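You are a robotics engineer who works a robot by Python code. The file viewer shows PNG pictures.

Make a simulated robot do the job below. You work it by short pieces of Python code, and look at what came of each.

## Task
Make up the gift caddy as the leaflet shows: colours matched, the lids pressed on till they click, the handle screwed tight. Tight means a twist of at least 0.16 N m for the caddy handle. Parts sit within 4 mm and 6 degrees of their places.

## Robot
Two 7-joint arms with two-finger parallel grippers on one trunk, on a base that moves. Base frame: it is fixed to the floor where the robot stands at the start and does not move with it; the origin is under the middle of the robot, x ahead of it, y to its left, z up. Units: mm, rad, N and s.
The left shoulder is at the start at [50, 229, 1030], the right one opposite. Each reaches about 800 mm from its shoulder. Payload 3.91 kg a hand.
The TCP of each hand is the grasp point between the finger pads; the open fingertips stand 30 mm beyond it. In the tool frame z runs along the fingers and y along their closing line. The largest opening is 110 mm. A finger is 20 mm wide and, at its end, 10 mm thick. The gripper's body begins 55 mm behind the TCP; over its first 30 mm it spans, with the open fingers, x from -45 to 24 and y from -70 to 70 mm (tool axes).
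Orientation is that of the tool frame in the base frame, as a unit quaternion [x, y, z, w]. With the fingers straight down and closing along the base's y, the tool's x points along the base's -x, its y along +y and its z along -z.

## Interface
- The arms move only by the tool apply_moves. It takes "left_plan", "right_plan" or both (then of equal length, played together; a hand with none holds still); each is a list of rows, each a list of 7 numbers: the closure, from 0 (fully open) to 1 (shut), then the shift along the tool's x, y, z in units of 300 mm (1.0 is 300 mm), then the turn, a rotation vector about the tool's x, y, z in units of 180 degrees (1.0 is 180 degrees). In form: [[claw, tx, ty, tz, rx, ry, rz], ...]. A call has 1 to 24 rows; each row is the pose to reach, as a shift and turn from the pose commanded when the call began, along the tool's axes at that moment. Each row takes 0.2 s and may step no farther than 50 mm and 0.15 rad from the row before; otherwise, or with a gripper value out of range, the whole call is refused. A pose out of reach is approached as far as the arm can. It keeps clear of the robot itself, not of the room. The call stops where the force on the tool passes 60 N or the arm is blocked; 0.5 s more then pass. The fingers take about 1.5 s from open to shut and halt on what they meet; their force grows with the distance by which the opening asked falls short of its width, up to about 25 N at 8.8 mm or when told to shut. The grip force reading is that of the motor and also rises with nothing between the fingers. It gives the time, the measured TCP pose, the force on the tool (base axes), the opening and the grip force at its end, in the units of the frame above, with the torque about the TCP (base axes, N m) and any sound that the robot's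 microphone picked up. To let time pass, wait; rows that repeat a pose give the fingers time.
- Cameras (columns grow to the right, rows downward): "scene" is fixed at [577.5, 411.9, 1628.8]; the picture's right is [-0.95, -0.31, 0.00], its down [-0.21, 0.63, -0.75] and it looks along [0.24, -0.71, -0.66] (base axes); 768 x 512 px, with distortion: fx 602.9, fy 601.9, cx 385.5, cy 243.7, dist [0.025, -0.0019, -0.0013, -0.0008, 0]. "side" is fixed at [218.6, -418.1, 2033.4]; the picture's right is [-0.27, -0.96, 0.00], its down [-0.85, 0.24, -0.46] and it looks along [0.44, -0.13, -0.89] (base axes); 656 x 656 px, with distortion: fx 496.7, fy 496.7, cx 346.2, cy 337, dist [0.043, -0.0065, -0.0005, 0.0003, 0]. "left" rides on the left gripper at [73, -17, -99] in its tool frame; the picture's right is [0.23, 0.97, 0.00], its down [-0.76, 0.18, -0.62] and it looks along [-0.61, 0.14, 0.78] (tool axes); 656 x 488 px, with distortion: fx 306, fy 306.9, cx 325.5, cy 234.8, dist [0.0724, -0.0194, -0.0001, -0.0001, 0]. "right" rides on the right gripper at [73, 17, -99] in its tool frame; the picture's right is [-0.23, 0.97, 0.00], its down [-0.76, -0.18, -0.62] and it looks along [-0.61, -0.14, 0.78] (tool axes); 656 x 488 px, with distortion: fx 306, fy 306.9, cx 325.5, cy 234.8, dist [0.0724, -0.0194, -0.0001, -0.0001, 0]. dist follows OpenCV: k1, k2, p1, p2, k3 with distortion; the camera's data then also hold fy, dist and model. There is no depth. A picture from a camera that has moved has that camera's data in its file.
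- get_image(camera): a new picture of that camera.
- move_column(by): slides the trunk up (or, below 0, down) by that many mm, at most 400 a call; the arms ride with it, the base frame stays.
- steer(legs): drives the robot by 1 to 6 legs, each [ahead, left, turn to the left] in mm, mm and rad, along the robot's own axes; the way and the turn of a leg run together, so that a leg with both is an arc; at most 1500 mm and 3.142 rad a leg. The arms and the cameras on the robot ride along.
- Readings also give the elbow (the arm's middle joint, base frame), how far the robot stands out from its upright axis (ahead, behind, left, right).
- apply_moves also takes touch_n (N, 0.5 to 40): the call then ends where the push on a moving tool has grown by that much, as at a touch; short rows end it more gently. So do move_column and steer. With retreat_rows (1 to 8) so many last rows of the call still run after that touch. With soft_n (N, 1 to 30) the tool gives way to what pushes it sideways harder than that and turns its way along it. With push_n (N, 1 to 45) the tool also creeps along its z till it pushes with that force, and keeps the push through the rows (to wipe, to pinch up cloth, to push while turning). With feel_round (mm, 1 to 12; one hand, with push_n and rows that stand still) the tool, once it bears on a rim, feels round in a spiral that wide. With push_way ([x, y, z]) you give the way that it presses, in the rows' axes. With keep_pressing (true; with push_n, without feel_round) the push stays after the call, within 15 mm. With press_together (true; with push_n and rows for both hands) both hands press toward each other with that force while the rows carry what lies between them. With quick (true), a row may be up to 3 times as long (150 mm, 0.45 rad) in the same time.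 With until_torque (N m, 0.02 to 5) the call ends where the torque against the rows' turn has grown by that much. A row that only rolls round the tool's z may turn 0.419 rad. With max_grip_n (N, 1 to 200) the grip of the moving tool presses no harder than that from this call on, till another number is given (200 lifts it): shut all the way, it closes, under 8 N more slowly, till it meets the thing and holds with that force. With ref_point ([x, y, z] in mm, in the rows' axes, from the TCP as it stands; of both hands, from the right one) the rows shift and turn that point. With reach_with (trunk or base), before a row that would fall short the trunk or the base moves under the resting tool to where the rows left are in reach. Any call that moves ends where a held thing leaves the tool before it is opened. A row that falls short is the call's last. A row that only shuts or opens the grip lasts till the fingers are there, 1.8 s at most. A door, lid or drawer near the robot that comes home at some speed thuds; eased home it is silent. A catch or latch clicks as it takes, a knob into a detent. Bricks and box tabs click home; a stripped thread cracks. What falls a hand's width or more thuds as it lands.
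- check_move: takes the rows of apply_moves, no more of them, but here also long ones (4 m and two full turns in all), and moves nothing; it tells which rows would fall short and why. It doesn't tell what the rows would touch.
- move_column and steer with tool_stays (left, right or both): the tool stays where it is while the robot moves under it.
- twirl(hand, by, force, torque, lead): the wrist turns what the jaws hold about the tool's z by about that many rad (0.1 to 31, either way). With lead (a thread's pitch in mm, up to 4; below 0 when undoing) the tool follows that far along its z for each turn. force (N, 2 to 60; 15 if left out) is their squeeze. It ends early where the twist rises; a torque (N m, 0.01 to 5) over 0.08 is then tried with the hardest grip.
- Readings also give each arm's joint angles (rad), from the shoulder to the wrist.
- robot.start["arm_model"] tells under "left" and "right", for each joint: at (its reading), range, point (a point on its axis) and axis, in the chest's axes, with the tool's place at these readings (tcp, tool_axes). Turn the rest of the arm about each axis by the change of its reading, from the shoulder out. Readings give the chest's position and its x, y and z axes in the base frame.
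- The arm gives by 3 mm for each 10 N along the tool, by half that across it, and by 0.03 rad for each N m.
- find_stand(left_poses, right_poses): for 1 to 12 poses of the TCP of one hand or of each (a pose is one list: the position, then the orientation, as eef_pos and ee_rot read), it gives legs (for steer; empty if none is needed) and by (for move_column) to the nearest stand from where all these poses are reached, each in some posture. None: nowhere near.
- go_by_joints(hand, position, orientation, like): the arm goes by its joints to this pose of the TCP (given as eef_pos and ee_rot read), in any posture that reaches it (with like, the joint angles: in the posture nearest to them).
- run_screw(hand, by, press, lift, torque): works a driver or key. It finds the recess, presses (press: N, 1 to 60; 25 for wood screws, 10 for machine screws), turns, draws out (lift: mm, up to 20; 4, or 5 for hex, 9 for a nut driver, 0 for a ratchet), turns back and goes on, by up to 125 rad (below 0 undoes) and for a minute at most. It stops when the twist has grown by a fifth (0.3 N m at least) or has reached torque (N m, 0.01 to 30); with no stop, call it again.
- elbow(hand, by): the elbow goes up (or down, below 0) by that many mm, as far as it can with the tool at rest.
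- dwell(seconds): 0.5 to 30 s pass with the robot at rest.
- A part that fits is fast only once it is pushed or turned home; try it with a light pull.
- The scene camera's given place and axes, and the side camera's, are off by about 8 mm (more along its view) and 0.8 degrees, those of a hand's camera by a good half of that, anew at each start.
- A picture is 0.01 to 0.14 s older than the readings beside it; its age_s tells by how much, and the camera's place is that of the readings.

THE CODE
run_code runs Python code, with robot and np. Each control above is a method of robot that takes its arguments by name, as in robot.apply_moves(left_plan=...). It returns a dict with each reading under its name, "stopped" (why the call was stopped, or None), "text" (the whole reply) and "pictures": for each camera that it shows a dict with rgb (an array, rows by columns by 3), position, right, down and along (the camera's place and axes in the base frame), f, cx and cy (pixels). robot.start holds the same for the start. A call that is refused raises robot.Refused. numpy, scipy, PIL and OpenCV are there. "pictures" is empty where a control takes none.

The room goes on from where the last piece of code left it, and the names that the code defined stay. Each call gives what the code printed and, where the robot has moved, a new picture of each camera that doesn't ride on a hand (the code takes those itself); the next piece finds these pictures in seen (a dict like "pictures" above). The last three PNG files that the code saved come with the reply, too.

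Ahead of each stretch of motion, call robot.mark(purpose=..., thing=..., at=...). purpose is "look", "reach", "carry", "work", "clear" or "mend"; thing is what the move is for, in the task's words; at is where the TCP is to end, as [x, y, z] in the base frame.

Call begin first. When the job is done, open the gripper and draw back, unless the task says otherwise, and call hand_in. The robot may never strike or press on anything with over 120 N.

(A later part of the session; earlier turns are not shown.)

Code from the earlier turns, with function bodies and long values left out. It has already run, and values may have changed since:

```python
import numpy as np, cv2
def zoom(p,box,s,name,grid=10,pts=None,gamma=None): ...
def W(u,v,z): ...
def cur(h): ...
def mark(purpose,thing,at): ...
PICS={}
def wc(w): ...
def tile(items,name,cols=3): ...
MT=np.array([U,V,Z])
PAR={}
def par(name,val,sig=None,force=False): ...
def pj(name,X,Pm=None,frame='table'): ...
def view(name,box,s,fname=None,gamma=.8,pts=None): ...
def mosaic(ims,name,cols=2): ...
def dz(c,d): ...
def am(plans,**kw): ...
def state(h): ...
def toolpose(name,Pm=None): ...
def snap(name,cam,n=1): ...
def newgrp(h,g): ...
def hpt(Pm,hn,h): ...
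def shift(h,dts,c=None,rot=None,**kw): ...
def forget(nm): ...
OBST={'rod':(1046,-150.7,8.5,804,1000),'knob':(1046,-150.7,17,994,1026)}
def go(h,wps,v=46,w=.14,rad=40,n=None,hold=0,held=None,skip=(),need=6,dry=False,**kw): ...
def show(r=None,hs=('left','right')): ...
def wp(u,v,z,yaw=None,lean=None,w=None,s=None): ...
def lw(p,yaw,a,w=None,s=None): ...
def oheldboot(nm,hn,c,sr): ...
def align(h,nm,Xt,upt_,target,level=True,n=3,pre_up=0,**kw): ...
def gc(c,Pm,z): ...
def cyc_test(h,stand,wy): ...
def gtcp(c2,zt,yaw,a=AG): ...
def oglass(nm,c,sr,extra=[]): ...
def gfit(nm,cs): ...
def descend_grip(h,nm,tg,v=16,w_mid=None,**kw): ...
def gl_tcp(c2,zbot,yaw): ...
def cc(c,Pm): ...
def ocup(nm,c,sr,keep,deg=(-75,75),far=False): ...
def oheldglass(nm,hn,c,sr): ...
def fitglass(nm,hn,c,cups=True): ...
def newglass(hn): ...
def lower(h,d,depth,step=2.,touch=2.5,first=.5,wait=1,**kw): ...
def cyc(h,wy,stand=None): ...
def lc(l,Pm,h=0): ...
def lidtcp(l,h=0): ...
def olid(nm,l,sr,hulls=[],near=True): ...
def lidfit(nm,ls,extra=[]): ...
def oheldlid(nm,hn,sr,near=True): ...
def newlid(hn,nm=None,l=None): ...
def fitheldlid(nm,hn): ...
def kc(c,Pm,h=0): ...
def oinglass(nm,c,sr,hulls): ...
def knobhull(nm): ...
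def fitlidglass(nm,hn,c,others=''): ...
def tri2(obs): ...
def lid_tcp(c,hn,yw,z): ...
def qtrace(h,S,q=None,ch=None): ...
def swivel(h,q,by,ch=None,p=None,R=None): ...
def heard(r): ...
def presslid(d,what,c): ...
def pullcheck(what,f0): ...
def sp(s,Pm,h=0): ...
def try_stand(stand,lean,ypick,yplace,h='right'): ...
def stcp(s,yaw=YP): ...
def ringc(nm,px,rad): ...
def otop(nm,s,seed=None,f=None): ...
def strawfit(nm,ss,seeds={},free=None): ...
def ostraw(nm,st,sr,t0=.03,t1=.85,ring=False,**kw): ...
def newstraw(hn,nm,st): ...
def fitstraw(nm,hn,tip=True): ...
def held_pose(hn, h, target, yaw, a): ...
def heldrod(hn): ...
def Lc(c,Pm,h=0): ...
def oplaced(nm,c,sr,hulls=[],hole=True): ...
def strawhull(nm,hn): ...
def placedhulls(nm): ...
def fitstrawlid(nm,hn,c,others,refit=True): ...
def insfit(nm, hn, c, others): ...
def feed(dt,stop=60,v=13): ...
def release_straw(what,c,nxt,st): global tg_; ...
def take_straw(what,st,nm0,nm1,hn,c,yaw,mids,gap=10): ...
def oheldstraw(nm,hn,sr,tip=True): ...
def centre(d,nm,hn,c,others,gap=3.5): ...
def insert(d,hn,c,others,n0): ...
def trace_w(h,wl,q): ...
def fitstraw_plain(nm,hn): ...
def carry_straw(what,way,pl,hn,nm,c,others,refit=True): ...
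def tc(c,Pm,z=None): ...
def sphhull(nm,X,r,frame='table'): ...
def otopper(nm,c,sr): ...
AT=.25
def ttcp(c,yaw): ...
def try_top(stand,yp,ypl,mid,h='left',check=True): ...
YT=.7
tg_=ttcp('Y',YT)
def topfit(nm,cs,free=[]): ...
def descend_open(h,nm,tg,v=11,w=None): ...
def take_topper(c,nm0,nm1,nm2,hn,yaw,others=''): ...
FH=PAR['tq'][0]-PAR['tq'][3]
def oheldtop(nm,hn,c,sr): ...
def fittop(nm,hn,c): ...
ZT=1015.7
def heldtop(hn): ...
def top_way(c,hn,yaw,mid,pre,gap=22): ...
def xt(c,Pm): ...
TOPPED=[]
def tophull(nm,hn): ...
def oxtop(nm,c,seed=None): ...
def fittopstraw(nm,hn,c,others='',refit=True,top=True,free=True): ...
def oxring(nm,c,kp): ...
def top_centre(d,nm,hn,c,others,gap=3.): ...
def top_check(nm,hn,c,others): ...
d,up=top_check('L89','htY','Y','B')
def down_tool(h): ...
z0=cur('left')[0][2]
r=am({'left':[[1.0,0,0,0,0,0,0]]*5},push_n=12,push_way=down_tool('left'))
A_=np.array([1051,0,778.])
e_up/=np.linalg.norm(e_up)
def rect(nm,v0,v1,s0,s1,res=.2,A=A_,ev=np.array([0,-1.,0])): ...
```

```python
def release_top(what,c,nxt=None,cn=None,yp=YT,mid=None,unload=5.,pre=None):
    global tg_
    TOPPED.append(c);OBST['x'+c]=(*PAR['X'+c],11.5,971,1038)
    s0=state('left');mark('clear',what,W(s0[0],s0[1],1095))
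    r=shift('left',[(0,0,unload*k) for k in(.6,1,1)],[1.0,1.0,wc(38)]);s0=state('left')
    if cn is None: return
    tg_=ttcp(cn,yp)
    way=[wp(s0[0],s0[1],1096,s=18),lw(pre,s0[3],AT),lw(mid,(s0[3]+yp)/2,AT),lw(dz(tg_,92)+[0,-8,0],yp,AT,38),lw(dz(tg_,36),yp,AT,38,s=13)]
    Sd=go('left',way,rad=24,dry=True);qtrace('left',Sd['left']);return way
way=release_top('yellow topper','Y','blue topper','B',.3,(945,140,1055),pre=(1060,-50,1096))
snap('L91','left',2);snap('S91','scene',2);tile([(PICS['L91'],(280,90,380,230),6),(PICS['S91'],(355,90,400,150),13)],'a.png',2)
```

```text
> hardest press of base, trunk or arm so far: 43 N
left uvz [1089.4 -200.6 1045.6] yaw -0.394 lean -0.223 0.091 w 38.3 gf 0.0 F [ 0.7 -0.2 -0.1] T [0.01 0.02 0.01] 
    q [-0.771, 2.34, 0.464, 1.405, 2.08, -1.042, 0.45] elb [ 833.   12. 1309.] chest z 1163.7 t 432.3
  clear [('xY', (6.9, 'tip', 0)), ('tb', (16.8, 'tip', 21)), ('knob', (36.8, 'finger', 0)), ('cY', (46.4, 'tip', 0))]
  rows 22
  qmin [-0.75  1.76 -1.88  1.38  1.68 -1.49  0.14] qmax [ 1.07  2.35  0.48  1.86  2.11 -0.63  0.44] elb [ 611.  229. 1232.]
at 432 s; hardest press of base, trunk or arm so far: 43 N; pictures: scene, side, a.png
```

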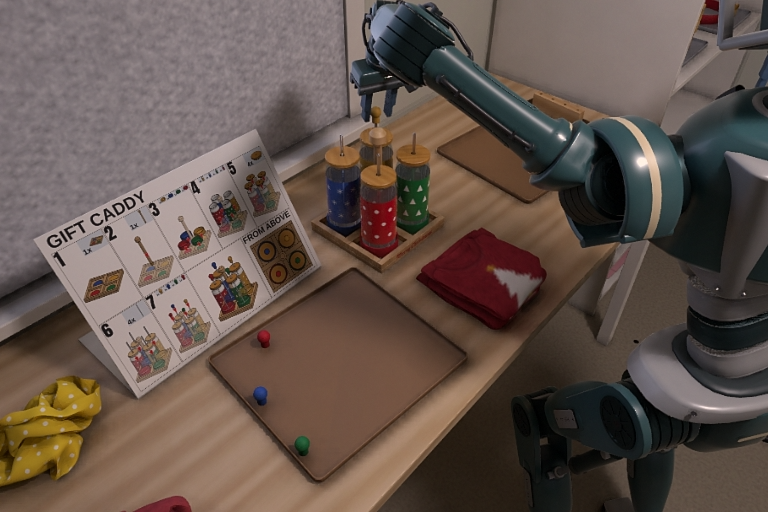

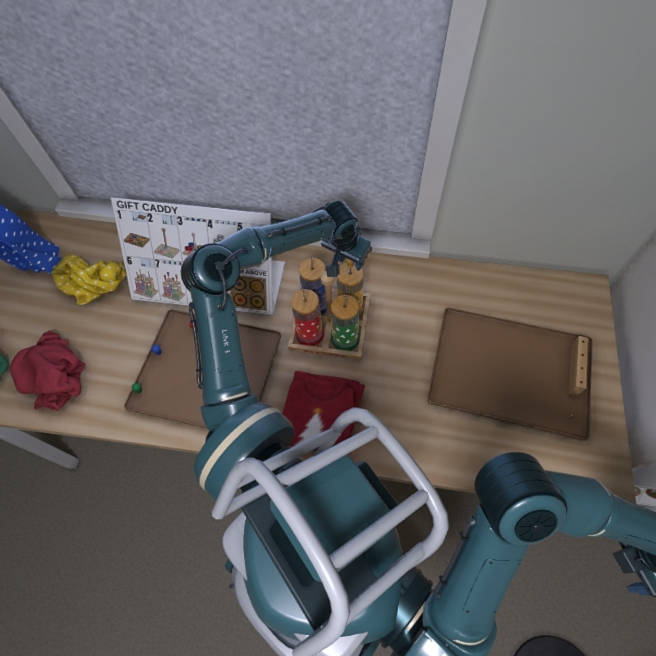

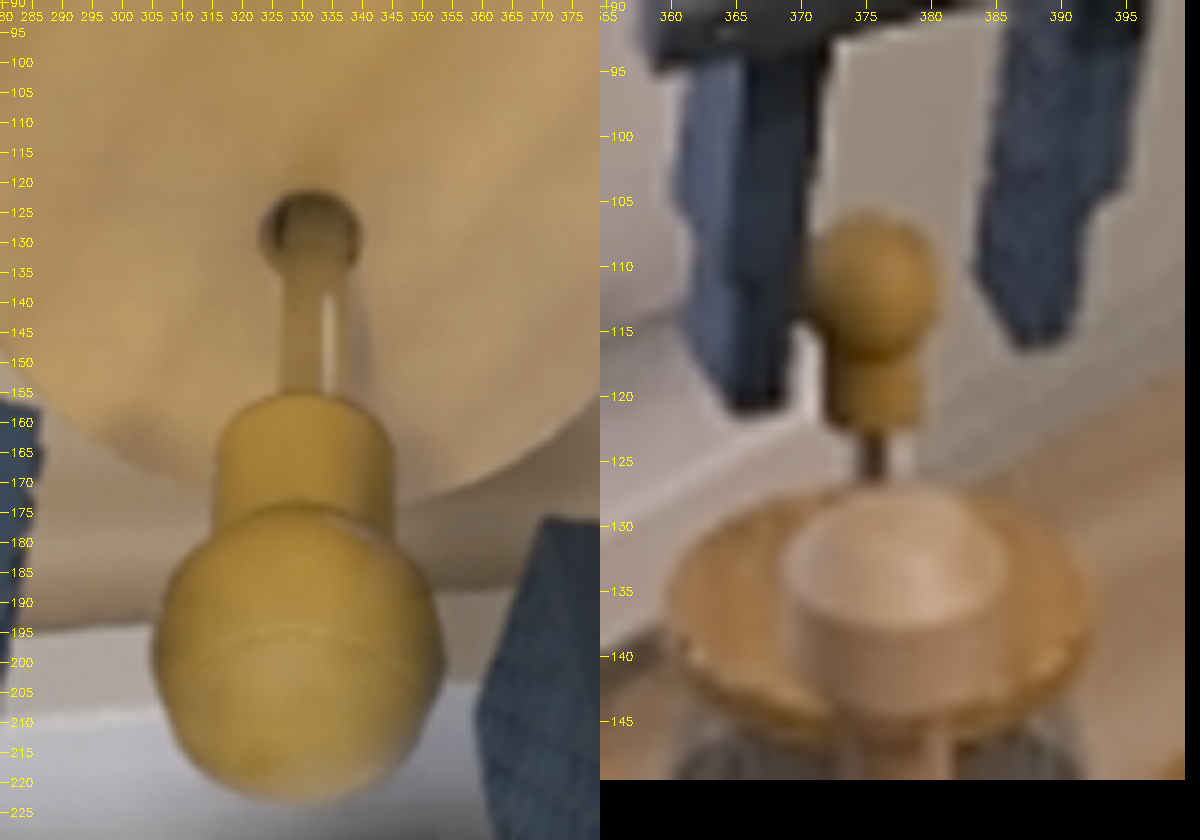

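```python
mark('reach','blue topper',W(*tg_))
r=go('left',way,rad=24,v=40,need=4);assert not r['stopped']
newgrp('left','gL92');snap('L92','left',1);topfit('L92','B');view('L92',(0,0,656,488),1.5,'b.png')
assert np.abs(PAR['gL92']).max()<3.5
take_topper('B','L92','L93','L94','htB',.3);mosaic([view('L93',(270,120,390,250),5),view('L94',(270,120,390,250),5)],'a.png')
for mid in [(920,170,1060),(880,200,1060),(950,150,1040)]:
    way,pl=top_way('B','htB',-.4,mid,(-45,90,8))
```

```text
clear [('xY', (6.9, 'tip', 0)), ('tb', (16.8, 'tip', 23)), ('knob', (36.7, 'finger', 0)), ('cY', (46.2, 'tip', 0))]
  rows 24
  > hardest press of base, trunk or arm so far: 43 N
left uvz [889.2 306.9 863.4] yaw 0.294 lean -0.244 -0.075 w 38.3 gf 0.1 F [ 0.2 -0.4 -0.1] T [-0.01 -0.   -0.04] 
    q [1.059, 2.145, -1.866, 1.529, 1.925, -0.63, 0.117] elb [ 613.  228. 1231.] chest z 1161.9 t 437.6
rms 0.35 worst [(('L92', 'TBs'), np.float64(0.5)), (('L92', 'TBf'), np.float64(0.2))]
[]
gL92 [-0.34 -0.19 -1.36] +- [0.63 0.58 0.72]
  > hardest press of base, trunk or arm so far: 43 N
left uvz [883.6 306.8 827.4] yaw 0.294 lean -0.245 -0.073 w 31.4 gf 0.1 F [-0.1 -0.   0.1] T [0.03 0.01 0.02] 
    q [1.098, 2.089, -1.986, 1.499, 1.934, -0.538, 0.113] elb [ 626.  230. 1218.] chest z 1161.9 t 439.0
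rms 0.35 worst [(('L93', 'TBs'), np.float64(0.5)), (('L93', 'TBf'), np.float64(0.3)), (('L93', 'TBw-'), np.float64(0.2)), (('L93', 'TBw+'), np.float64(0.2))]
[]
gL93 [-0.23 -0.77 -1.17] +- [0.62 0.57 0.64]
ball in tool [-0.29  0.28 23.04]
  > hardest press of base, trunk or arm so far: 43 N
left uvz [881.9 306.7 827.4] yaw 0.294 lean -0.245 -0.073 w 20.9 gf 25.1 F [ 0.1 -0.2  0. ] T [ 0.02  0.02 -0.01] 
    q [1.101, 2.089, -1.988, 1.497, 1.936, -0.538, 0.108] elb [ 625.  228. 1216.] chest z 1161.9 t 439.5
after [-1.81 -0.03 22.68]
rms 0.27 worst [(('L94', 'hs'), np.float64(0.4)), (('L94', 'hf'), np.float64(0.3)), (('L94', 'hw+'), np.float64(0.2)), (('L94', 'hw-'), np.float64(0.2))]
[]
htB [ -1.04  -0.2   23.11   4.06 269.11] +- [0.23 0.14 0.36 7.44 8.6 ]
foot [ 4.88 -0.29 44.59]
  clear [('xB', (19.9, 'held', 19)), ('knob', (39.9, 'tip', 19)), ('rod', (64.4, 'tip', 19)), ('cB', (65.7, 'held', 19))]
  rows 20
  qmin [-0.5   1.76 -1.94  1.46  1.69 -1.47  0.06] qmax [ 1.09  2.35  0.38  1.87  1.95 -0.57  0.31] elb [ 800.   97. 1291.]
  clear [('xB', (19.9, 'held', 20)), ('knob', (39.9, 'tip', 20)), ('rod', (64.4, 'tip', 20)), ('cB', (65.7, 'held', 20))]
  rows 21
  qmin [-0.49  1.84 -1.94  1.46  1.77 -1.38  0.01] qmax [ 1.09  2.46  0.35  1.91  2.01 -0.57  0.3 ] elb [ 799.   95. 1296.]
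  clear [('xB', (19.9, 'held', 18)), ('knob', (39.9, 'tip', 18)), ('rod', (64.4, 'tip', 18)), ('cB', (65.7, 'held', 18))]
  rows 19
  qmin [ 0.54  1.06 -1.94  1.46  1.08 -1.95  0.06] qmax [ 1.09  2.25 -0.14  1.83  1.93 -0.57  0.27] elb [ 843.   68. 1096.]
at 440 s; hardest press of base, trunk or arm so far: 43 N; pictures: scene, side, b.png, a.png
```

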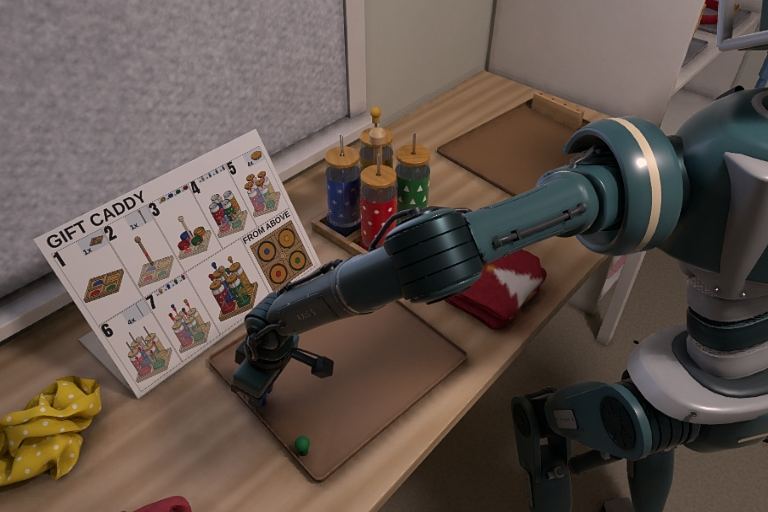

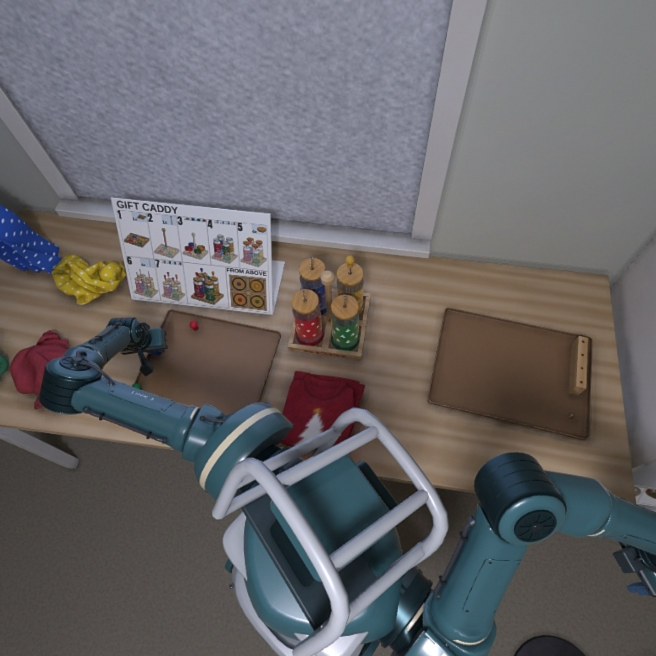

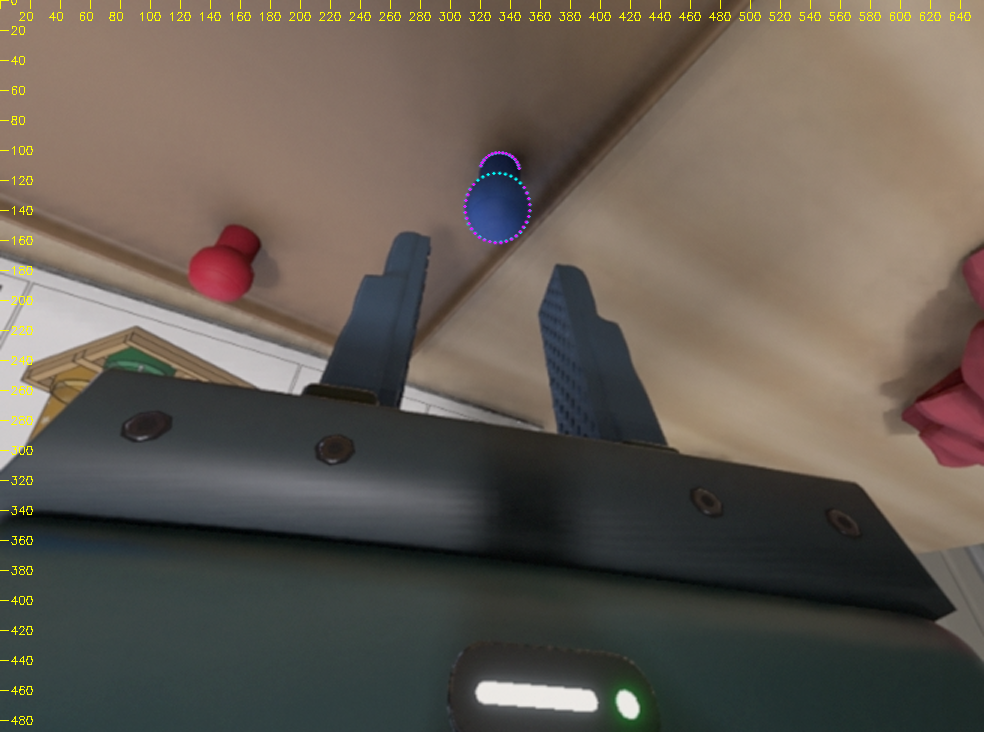

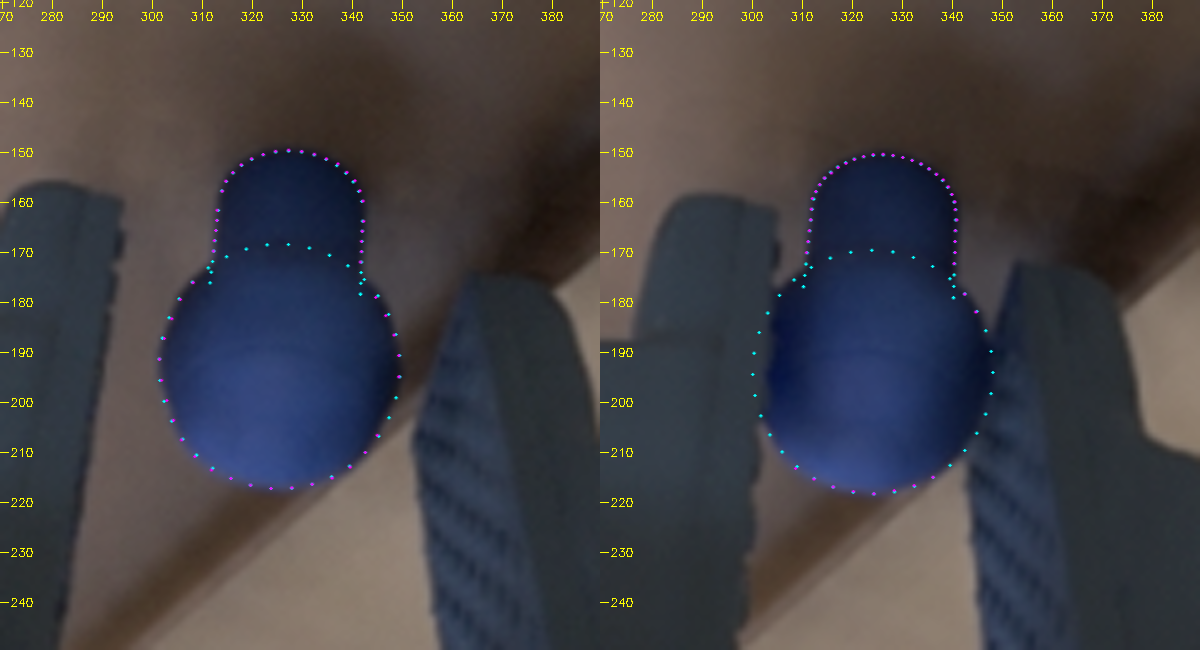

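```python
def carry_top(what,way,pl,hn,nm,c,others):
    mark('carry',what,W(*pl))
    r=go('left',way,held=heldtop(hn),rad=26,v=40);assert not r['stopped']
    newgrp('left','g'+nm);snap(nm,'left',2);d,up=fittopstraw(nm,hn,c,others)
    mosaic([view(nm,(270,15,390,230),4),view(nm,(305,120,347,180),14)],'a.png',2);return d,up
way,pl=top_way('B','htB',-.4,(885,190,1068),(-45,90,8))
d,up=carry_top('blue topper',way,pl,'htB','L95','B','Y')
```

```text
clear [('xB', (19.9, 'held', 20)), ('knob', (39.9, 'tip', 20)), ('rod', (64.4, 'tip', 20)), ('cB', (65.7, 'held', 20))]
  rows 21
  qmin [-0.49  1.85 -1.94  1.46  1.78 -1.37  0.05] qmax [ 1.09  2.46  0.35  1.91  2.01 -0.57  0.3 ] elb [ 799.   94. 1296.]
  clear [('xB', (19.9, 'held', 21)), ('knob', (39.9, 'tip', 21)), ('rod', (64.4, 'tip', 21)), ('cB', (65.7, 'held', 21))]
  rows 22
  > hardest press of base, trunk or arm so far: 43 N
left uvz [1089.2  -95.7 1080.7] yaw -0.395 lean -0.249 0.105 w 20.9 gf 25.3 F [-1.  -0.3  0. ] T [-0.   -0.02 -0.01] 
    q [-0.476, 2.112, 0.309, 1.468, 1.995, -1.154, 0.293] elb [ 798.   95. 1302.] chest z 1162.2 t 444.4
rms 0.48 worst [(('L95', 'hw-'), np.float64(0.8)), (('L95', 'hs'), np.float64(0.6)), (('L95', 'hw+'), np.float64(0.5)), (('L94', 'hw+'), np.float64(0.4)), (('L94', 'hs'), np.float64(0.3)), (('L94', 'hf'), np.float64(0.3))]
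[]
htB [ -1.06  -0.26  23.23  -2.08 270.33] +- [0.22 0.12 0.33 6.09 7.46]
foot [ 4.89 -0.21 44.71]
B pred [325.1 138.6] 5.1 found [325.  140.4] 5.3
rms 0.83 worst [(('L95', 'LYb'), np.float64(1.6)), (('L95', 'LYf'), np.float64(1.6)), (('L95', 'XBc'), np.float64(0.9)), (('L95', 'XBr'), np.float64(0.9)), (('L88', 'LBf'), np.float64(0.7)), (('L88', 'LYb'), np.float64(0.6))]
[]
gL95 [-0.41 -0.25 -0.33] +- [0.57 0.57 0.58]
LB [1096.11 -100.96] +- [0.06 0.05]
LY [1095.15 -201.55] +- [0.05 0.04]
XB [1096.95 -101.28] +- [0.14 0.12]
foot - straw top [-1.49  1.78 20.32] up [-0.0023 -0.0033  1.    ]
at 444 s; hardest press of base, trunk or arm so far: 43 N; pictures: scene, side, a.png
```

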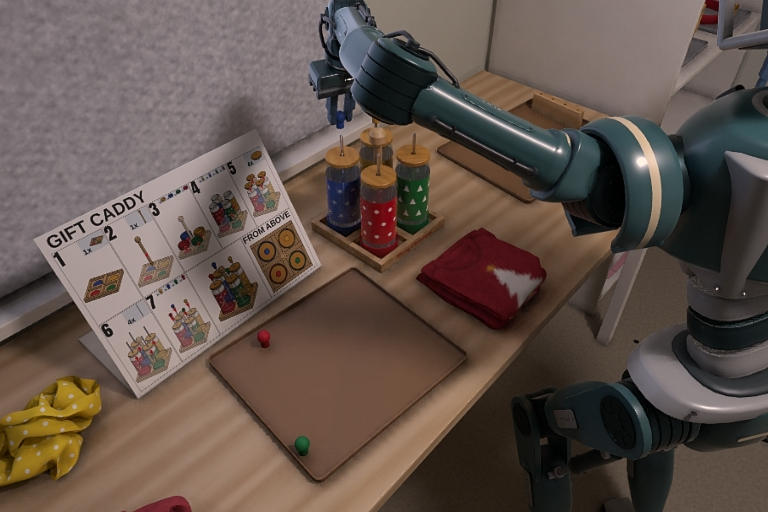

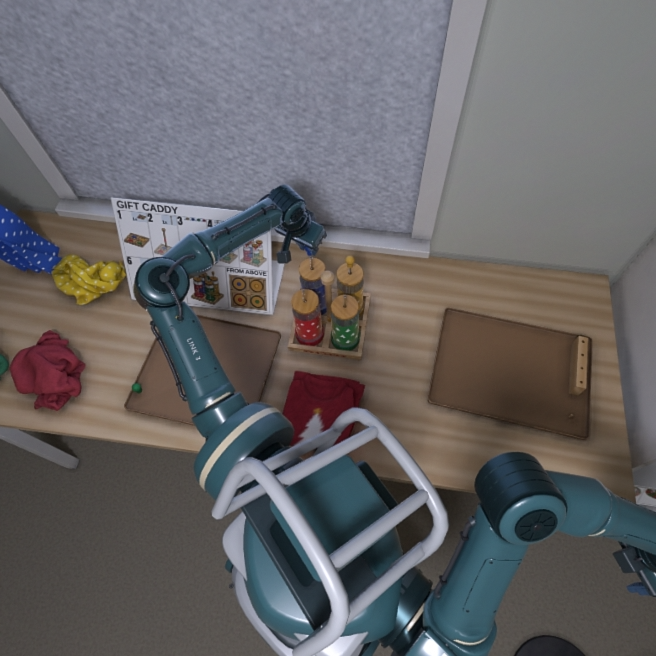

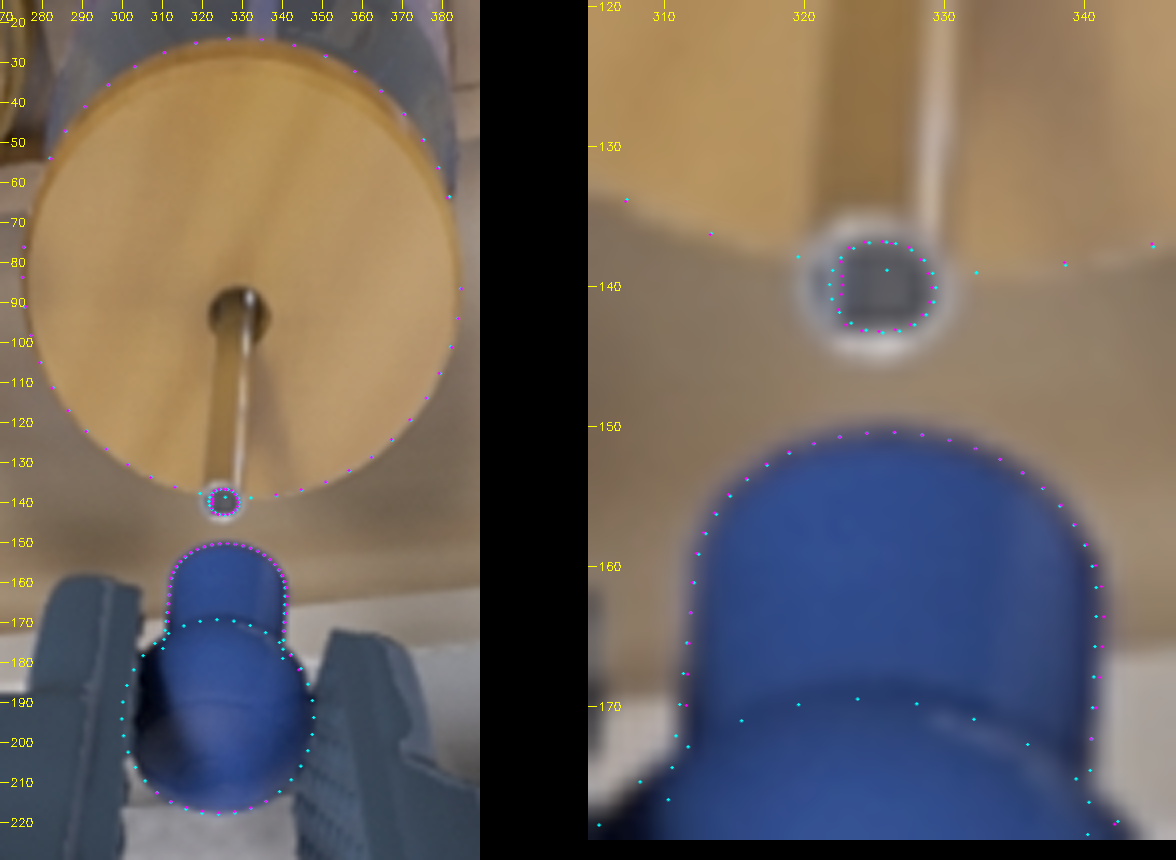

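```python
def push_top(what,d,n0,hn,c,others):
    s0=state('left');mark('work',what,W(s0[0]-d[0],s0[1]-d[1],1048))
    d,up=top_centre(d,'L%d'%n0,hn,c,others)
    if np.linalg.norm(d[:2])>1.6: print('off centre');return None
    z0=cur('left')[0][2]
    r=lower('left',-d[:2]*.9,d[2]+19,step=1.7,touch=8,first=1.);print(r['stopped'],heard(r));dep=z0-cur('left')[0][2]-d[2];print('depth',dep)
    nm='L%d'%(n0+1);snap(nm,'left',2);snap('S'+nm,'scene',2);q=pj('S'+nm,xt(c,PAR))
    mosaic([view(nm,(270,15,390,230),4),zoom(PICS['S'+nm],(q[0]-16,q[1]-30,q[0]+16,q[1]+26),15,None)],'a.png',2);return dep
dep=push_top('blue topper',d+[0,.15,0],96,'htB','B','Y')
```

```text
> hardest press of base, trunk or arm so far: 43 N
left uvz [1091.6  -99.8 1064. ] yaw -0.395 lean -0.251 0.103 w 20.9 gf 25.0 F [0.4 0.5 0.4] T [0.01 0.03 0.03] 
    q [-0.513, 2.107, 0.309, 1.475, 1.983, -1.114, 0.304] elb [ 805.   90. 1294.] chest z 1162.2 t 445.4
[]
gL95 [-0.39 -0.26 -0.38] +- [0.09 0.06 0.14]
LB [1096.1  -100.99] +- [0.05 0.04]
LY [1095.15 -201.52] +- [0.04 0.04]
XB [1096.95 -101.28] +- [0.14 0.12]
foot - straw top [ 0.41 -0.07  3.08] up [-0.0026 -0.0047  1.    ]
STOPPED: stopped in row 14 (left hand): the force on the tool changed by as much as was asked; the commanded pose now l
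  > hardest press of base, trunk or arm so far: 43 N
left uvz [1089.8 -100.4 1046.7] yaw -0.395 lean -0.253 0.099 w 20.9 gf 24.3 F [-0.7  0.2  2.8] T [-0.01 -0.01  0.01] 
    q [-0.531, 2.096, 0.298, 1.501, 1.958, -1.077, 0.325] elb [ 803.   91. 1290.] chest z 1162.1 t 448.7
stopped in row 14 (left hand): the force on the tool changed by as much as was asked; the commanded pose now lies on the row's line, as far along as the tool got []
depth 14.222057428239054
at 449 s; hardest press of base, trunk or arm so far: 43 N; pictures: scene, side, a.png
```

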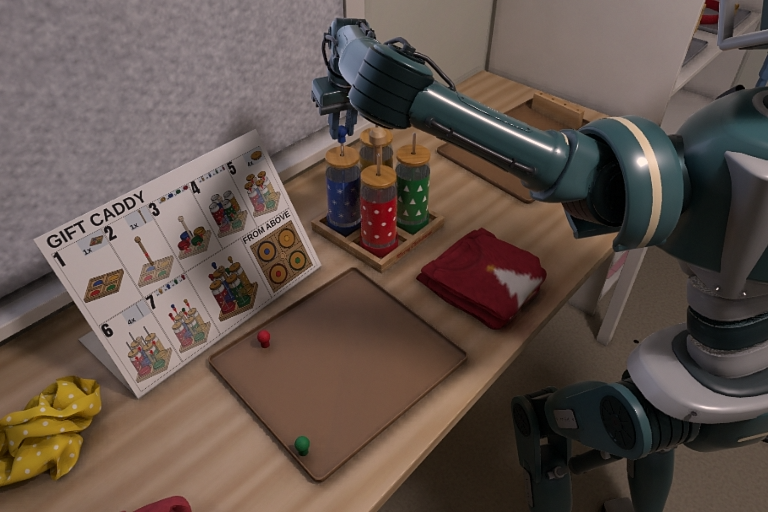

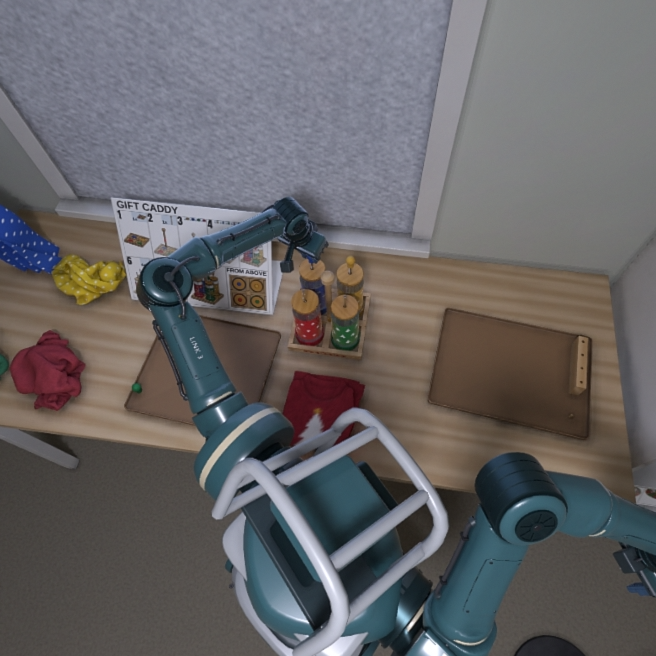

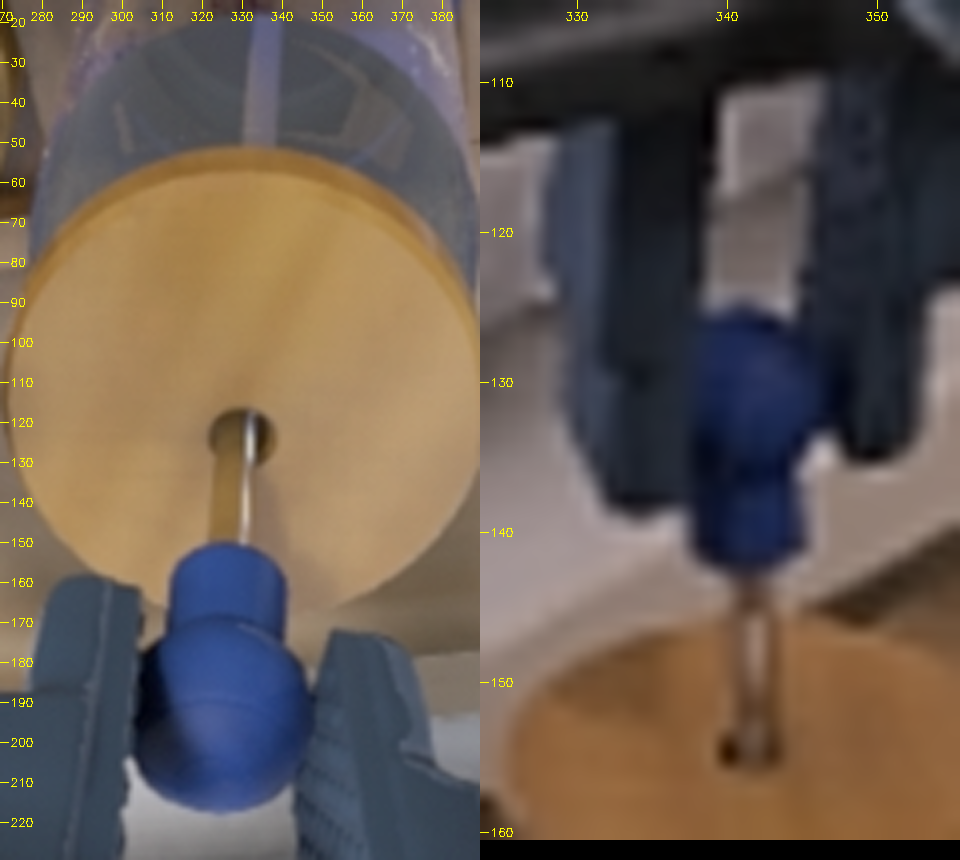

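```python
way=release_top('blue topper','B','green topper','G',.3,(880,190,1050),unload=1.5,pre=(1040,0,1096))
snap('L98','left',1)
mark('reach','green topper',W(*tg_))
r=go('left',way,rad=24,v=40,need=4);assert not r['stopped']
newgrp('left','gL99');snap('L99','left',1);topfit('L99','G');view('L99',(0,0,656,488),1.5,'b.png')
assert np.abs(PAR['gL99']).max()<3.5
take_topper('G','L99','L100','L101','htG',.3);mosaic([view('L98',(270,100,390,230),5),view('L101',(270,120,390,250),5)],'a.png')
for mid in [(830,200,1050),(820,120,1050),(860,150,1060)]:
    way,pl=top_way('G','htG',-.3,mid,(-70,130,10))
```

```text
> hardest press of base, trunk or arm so far: 43 N
left uvz [1090.5  -99.1 1049.2] yaw -0.395 lean -0.253 0.099 w 37.8 gf 0.2 F [0.3 0.7 0.6] T [-0.02 -0.04 -0.01] 
    q [-0.531, 2.096, 0.298, 1.497, 1.96, -1.079, 0.321] elb [ 803.   90. 1292.] chest z 1162.1 t 449.5
  clear [('xB', (6.2, 'tip', 0)), ('tg', (16.8, 'tip', 21)), ('knob', (18.7, 'finger', 0)), ('rod', (37.8, 'tip', 0))]
  rows 22
  qmin [-0.5   1.79 -2.04  1.47  1.73 -1.48 -0.03] qmax [ 1.13  2.57  0.31  1.96  1.99 -0.55  0.32] elb [ 519.  220. 1251.]
  clear [('xB', (6.2, 'tip', 0)), ('tg', (16.8, 'tip', 22)), ('knob', (18.8, 'finger', 0)), ('rod', (37.9, 'tip', 0))]
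  rows 23
  > hardest press of base, trunk or arm so far: 43 N
left uvz [767.  322.7 864.6] yaw 0.296 lean -0.230 -0.072 w 37.8 gf 0.1 F [ 0.6  0.4 -0.1] T [0.04 0.01 0.02] 
    q [1.14, 2.452, -2.032, 1.733, 1.88, -0.572, -0.035] elb [ 520.  220. 1252.] chest z 1162.1 t 455.1
rms 0.42 worst [(('L99', 'TGf'), np.float64(0.4)), (('L99', 'TGs'), np.float64(0.4))]
[]
gL99 [-0.11  0.15 -1.33] +- [0.63 0.58 0.73]
  > hardest press of base, trunk or arm so far: 43 N
left uvz [766.9 319.9 826.4] yaw 0.296 lean -0.230 -0.072 w 31.2 gf 0.1 F [0.2 0.6 0.2] T [-0.    0.01  0.01] 
    q [1.196, 2.381, -2.145, 1.689, 1.841, -0.489, -0.007] elb [ 533.  229. 1229.] chest z 1162.1 t 456.5
rms 0.48 worst [(('L100', 'TGf'), np.float64(0.6)), (('L100', 'TGs'), np.float64(0.5)), (('L100', 'TGw-'), np.float64(0.4)), (('L100', 'TGw+'), np.float64(0.3))]
[]
gL100 [ 0.5   0.41 -0.72] +- [0.62 0.57 0.64]
ball in tool [-0.29  0.97 21.09]
  > hardest press of base, trunk or arm so far: 43 N
left uvz [767.7 322.5 825.2] yaw 0.296 lean -0.230 -0.072 w 21.7 gf 24.7 F [-0.  -0.9  0. ] T [-0.01 -0.02  0.01] 
    q [1.199, 2.382, -2.147, 1.684, 1.845, -0.492, -0.014] elb [ 533.  227. 1234.] chest z 1162.1 t 457.1
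after [ 0.94 -0.49 20.57]
rms 0.56 worst [(('L101', 'hf'), np.float64(0.6)), (('L101', 'hw-'), np.float64(0.6)), (('L101', 'hw+'), np.float64(0.5)), (('L101', 'hs'), np.float64(0.4))]
[]
htG [  0.24  -0.27  20.29   0.11 241.34] +- [0.23 0.12 0.36 6.83 8.44]
foot [ 5.57 -0.27 41.93]
  clear [('xG', (20.0, 'held', 23)), ('knob', (40.8, 'tip', 23)), ('xR', (49.1, 'held', 18)), ('cG', (65.7, 'held', 23))]
left left hand would fall short: row 7, 8, 9, 10, 11, 12, 13, 14, 15, 16, 17, 18, 19, 20, 21, 22, 23, 24 (row 7: joint 2, 5 at its end (1 is at the shoulder); short by 12.0 mm and 0.017 rad; another posture of the arm reaches the last pose; with reach_with the robot looks for a place from which the rows are in reach)
  rows 24
  qmin [ 0.35  1.1  -2.11  1.7   1.34 -1.91 -0.71] qmax [ 1.48  2.57 -0.81  2.22  2.86 -0.45  0.9 ] elb [ 850.   65. 1131.]
  clear [('xG', (20.0, 'held', 22)), ('knob', (40.8, 'tip', 22)), ('xR', (49.1, 'held', 17)), ('cG', (65.7, 'held', 22))]
left left hand would fall short: row 7, 8, 9, 10, 11, 12, 13, 14, 15, 16, 17, 18, 19, 20, 21, 22, 23 (row 7: joint 2, 5 at its end (1 is at the shoulder); short by 19.0 mm and 0.017 rad; another posture of the arm reaches the last pose; with reach_with the robot looks for a place from which the rows are in reach)
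  rows 23
  qmin [-0.42  2.12 -2.11  1.7   1.86 -1.19 -0.65] qmax [ 1.18  2.57  0.32  2.31  2.86 -0.31  0.8 ] elb [ 785.   51. 1352.]
  clear [('xG', (20.0, 'held', 22)), ('knob', (40.8, 'tip', 22)), ('xR', (49.1, 'held', 17)), ('cG', (65.7, 'held', 22))]
left left hand would fall short: row 7, 8, 9, 10, 11, 12, 13, 14, 15, 16, 17, 18, 19, 20, 21, 22, 23 (row 7: joint 2 at its end (1 is at the shoulder); short by 10.0 mm and 0.017 rad; another posture of the arm reaches the last pose; with reach_with the robot looks for a place from which the rows are in reach)
  rows 23
  qmin [-0.42  2.13 -2.11  1.7   1.86 -1.18 -0.07] qmax [ 1.18  2.57  0.32  2.2   2.04 -0.52  0.8 ] elb [ 785.   50. 1353.]
at 457 s; hardest press of base, trunk or arm so far: 43 N; pictures: scene, side, b.png, a.png
```

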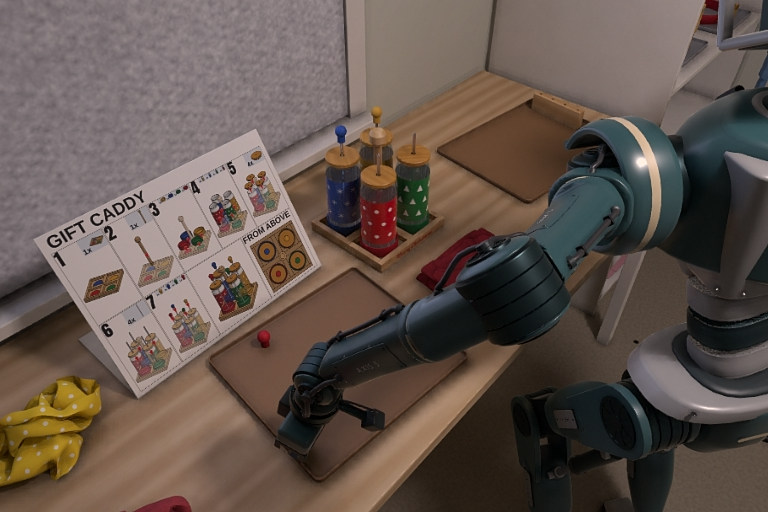

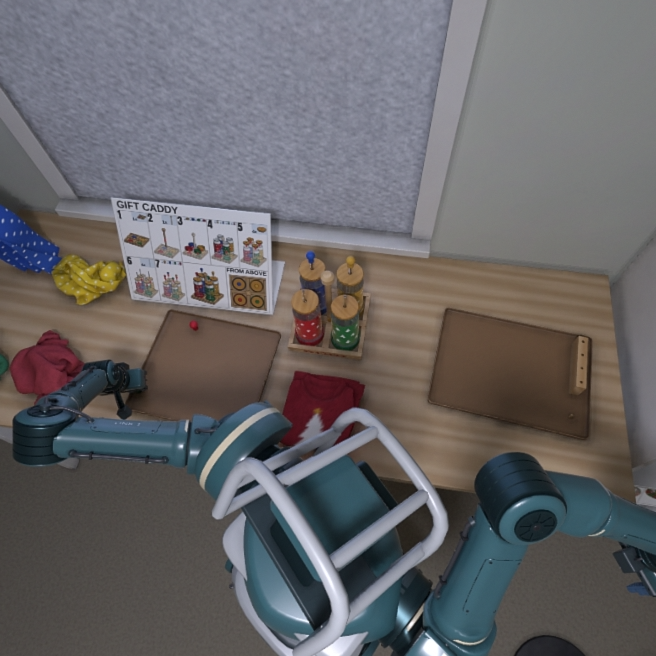

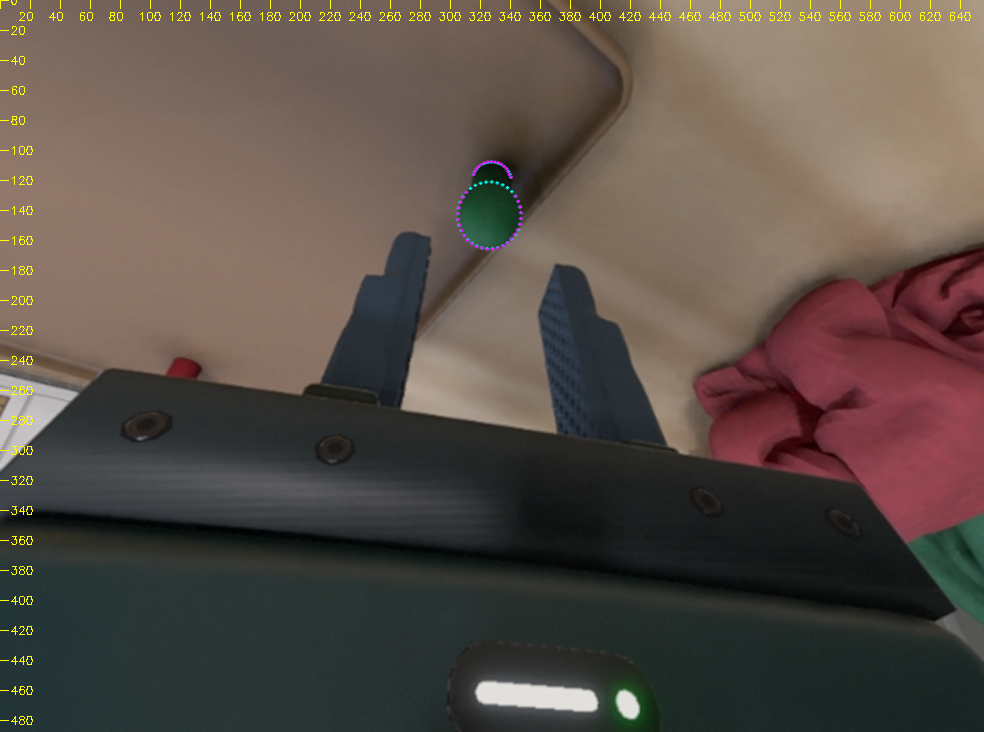

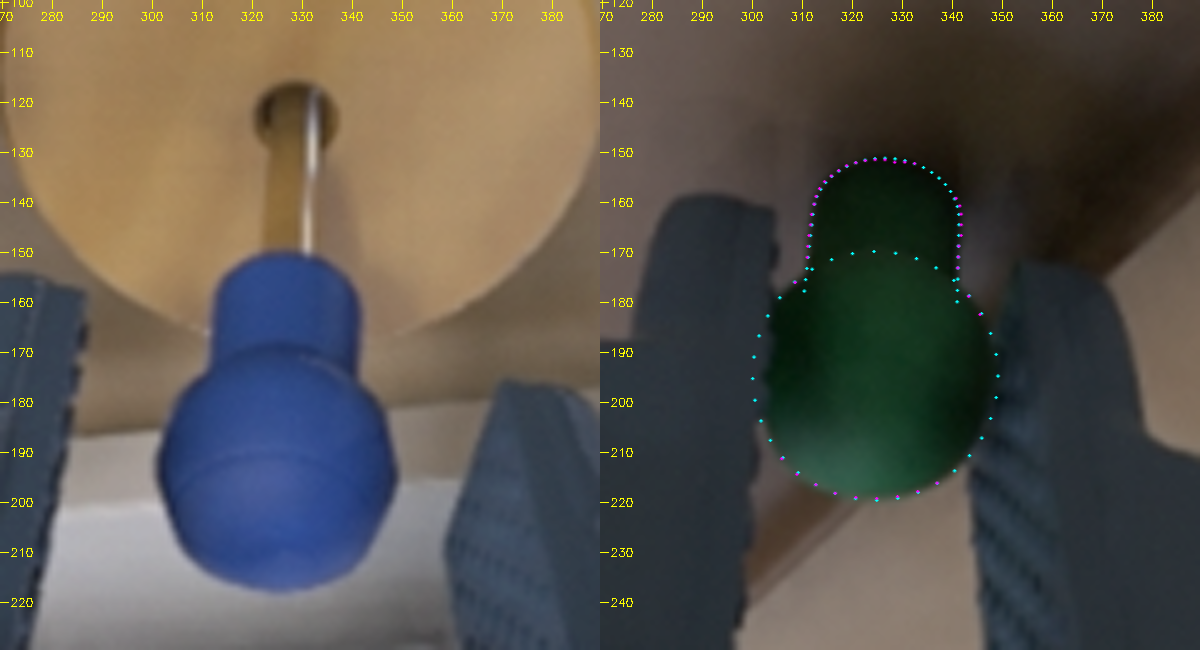

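```python
pl,yw,ln=held_pose('htG',-FH,np.r_[PAR['LG'],ZT+22],-.3,AT);s0=state('left')
def gway(m1,m2): return [wp(s0[0],s0[1],s0[2]+42,s=16),lw(m1,.25,AT),lw(m2,0,AT),wp(pl[0]-55,pl[1]+130,pl[2]+10,yw,ln),wp(*dz(pl,10),yw,ln,s=24),wp(*pl,yw,ln,s=7)]
for m1,m2 in [((860,280,930),(895,160,1065)),((850,270,960),(900,150,1070)),((870,260,990),(905,130,1080)),((850,240,950),(885,130,1060)),((880,280,960),(910,170,1085))]:
    print(m1,m2);way=gway(m1,m2);Sd=go('left',way,held=heldtop('htG'),rad=26,dry=True);qtrace('left',Sd['left'])
```

```text
(860, 280, 930) (895, 160, 1065)
  clear [('xG', (20.0, 'held', 23)), ('knob', (40.8, 'tip', 23)), ('xR', (42.6, 'held', 18)), ('cG', (65.7, 'held', 23))]
  rows 24
  qmin [-0.42  2.13 -2.11  1.7   1.86 -1.18 -0.03] qmax [ 1.18  2.45  0.32  2.12  2.04 -0.52  0.8 ] elb [ 785.   50. 1354.]
(850, 270, 960) (900, 150, 1070)
  clear [('xG', (20.0, 'held', 22)), ('knob', (40.8, 'tip', 22)), ('xR', (42.6, 'held', 17)), ('cG', (65.7, 'held', 22))]
  rows 23
  qmin [-0.4   2.17 -2.11  1.7   1.86 -1.14 -0.03] qmax [ 1.18  2.46  0.28  2.12  2.07 -0.52  0.78] elb [ 782.   45. 1360.]
(870, 260, 990) (905, 130, 1080)
  clear [('xG', (20.0, 'held', 23)), ('knob', (40.8, 'tip', 23)), ('xR', (42.5, 'held', 18)), ('cG', (65.7, 'held', 23))]
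  rows 24
  qmin [-0.4   2.18 -2.11  1.7   1.86 -1.13 -0.03] qmax [ 1.18  2.46  0.28  2.11  2.08 -0.52  0.78] elb [ 781.   44. 1362.]
(850, 240, 950) (885, 130, 1060)
  clear [('xG', (20.0, 'held', 22)), ('knob', (40.8, 'tip', 22)), ('xR', (42.5, 'held', 17)), ('cG', (65.7, 'held', 22))]
  rows 23
  qmin [-0.41  2.17 -2.11  1.7   1.86 -1.14 -0.03] qmax [ 1.18  2.48  0.29  2.15  2.07 -0.52  0.79] elb [ 782.   46. 1360.]
(880, 280, 960) (910, 170, 1085)
  clear [('xG', (20.0, 'held', 24)), ('knob', (40.8, 'tip', 24)), ('xR', (42.5, 'held', 19)), ('cG', (65.7, 'held', 24))]
  rows 25
  qmin [-0.41  2.14 -2.11  1.7   1.86 -1.18 -0.03] qmax [ 1.18  2.45  0.31  2.1   2.04 -0.52  0.8 ] elb [ 784.   49. 1355.]
at 457 s; hardest press of base, trunk or arm so far: 43 N; pictures: scene, side
```

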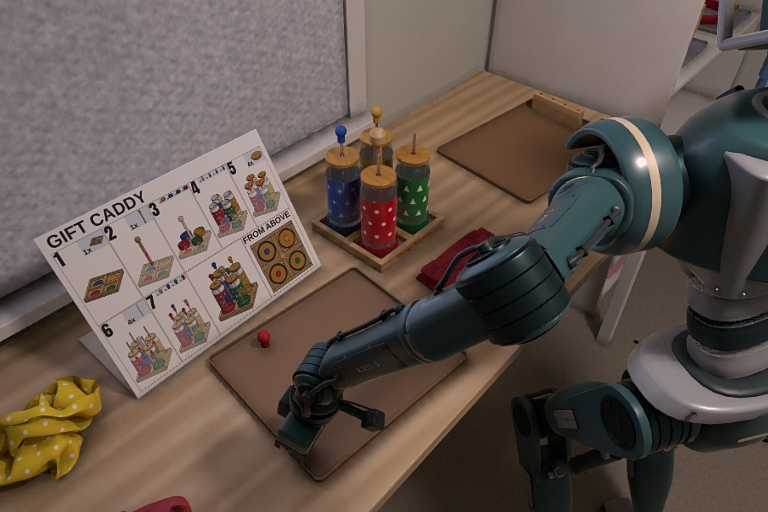

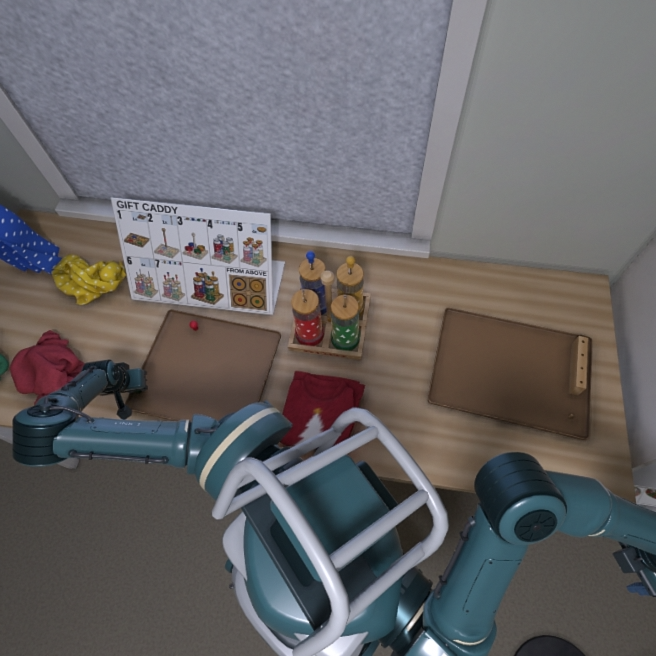

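```python
way=gway((855,260,955),(900,140,1068))
d,up=carry_top('green topper',way,pl,'htG','L102','G','R')
```

```text
clear [('xG', (20.0, 'held', 23)), ('knob', (40.8, 'tip', 23)), ('xR', (42.6, 'held', 18)), ('cG', (65.7, 'held', 23))]
  rows 24
  > hardest press of base, trunk or arm so far: 43 N
left uvz [ 988.9 -199.8 1080.7] yaw -0.297 lean -0.235 0.071 w 21.2 gf 24.9 F [ 0.4 -0.2  0.3] T [ 0.01  0.   -0.06] 
    q [-0.419, 2.313, 0.328, 1.841, 2.0, -1.065, 0.824] elb [ 785.   54. 1350.] chest z 1163.4 t 462.4
rms 0.5 worst [(('L102', 'hs'), np.float64(0.6)), (('L101', 'hf'), np.float64(0.6)), (('L101', 'hw-'), np.float64(0.6)), (('L101', 'hw+'), np.float64(0.6)), (('L101', 'hs'), np.float64(0.4)), (('L102', 'hw+'), np.float64(0.4))]
[]
htG [  0.21  -0.28  20.37  -1.11 239.95] +- [0.22 0.11 0.33 5.68 7.29]
foot [ 5.51 -0.25 42.02]
G pred [327.2 140.9] 5.1 found [327.7 141. ] 5.6
rms 0.74 worst [(('L102', 'XGc'), np.float64(1.3)), (('L102', 'LGf'), np.float64(1.0)), (('L95', 'XBr'), np.float64(0.9)), (('L102', 'LRb'), np.float64(0.5)), (('L102', 'LRf'), np.float64(0.4)), (('L87', 'XYr'), np.float64(0.4))]
[]
gL102 [-0.5   0.44 -0.58] +- [0.62 0.62 0.58]
LG [ 994.89 -201.35] +- [0.28 0.28]
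LR [997.43 -99.73] +- [0.28 0.28]
XG [ 994.87 -201.75] +- [0.3  0.29]
foot - straw top [-2.18  0.99 22.19] up [-0.0068 -0.0005  1.    ]
at 462 s; hardest press of base, trunk or arm so far: 43 N; pictures: scene, side, a.png
```

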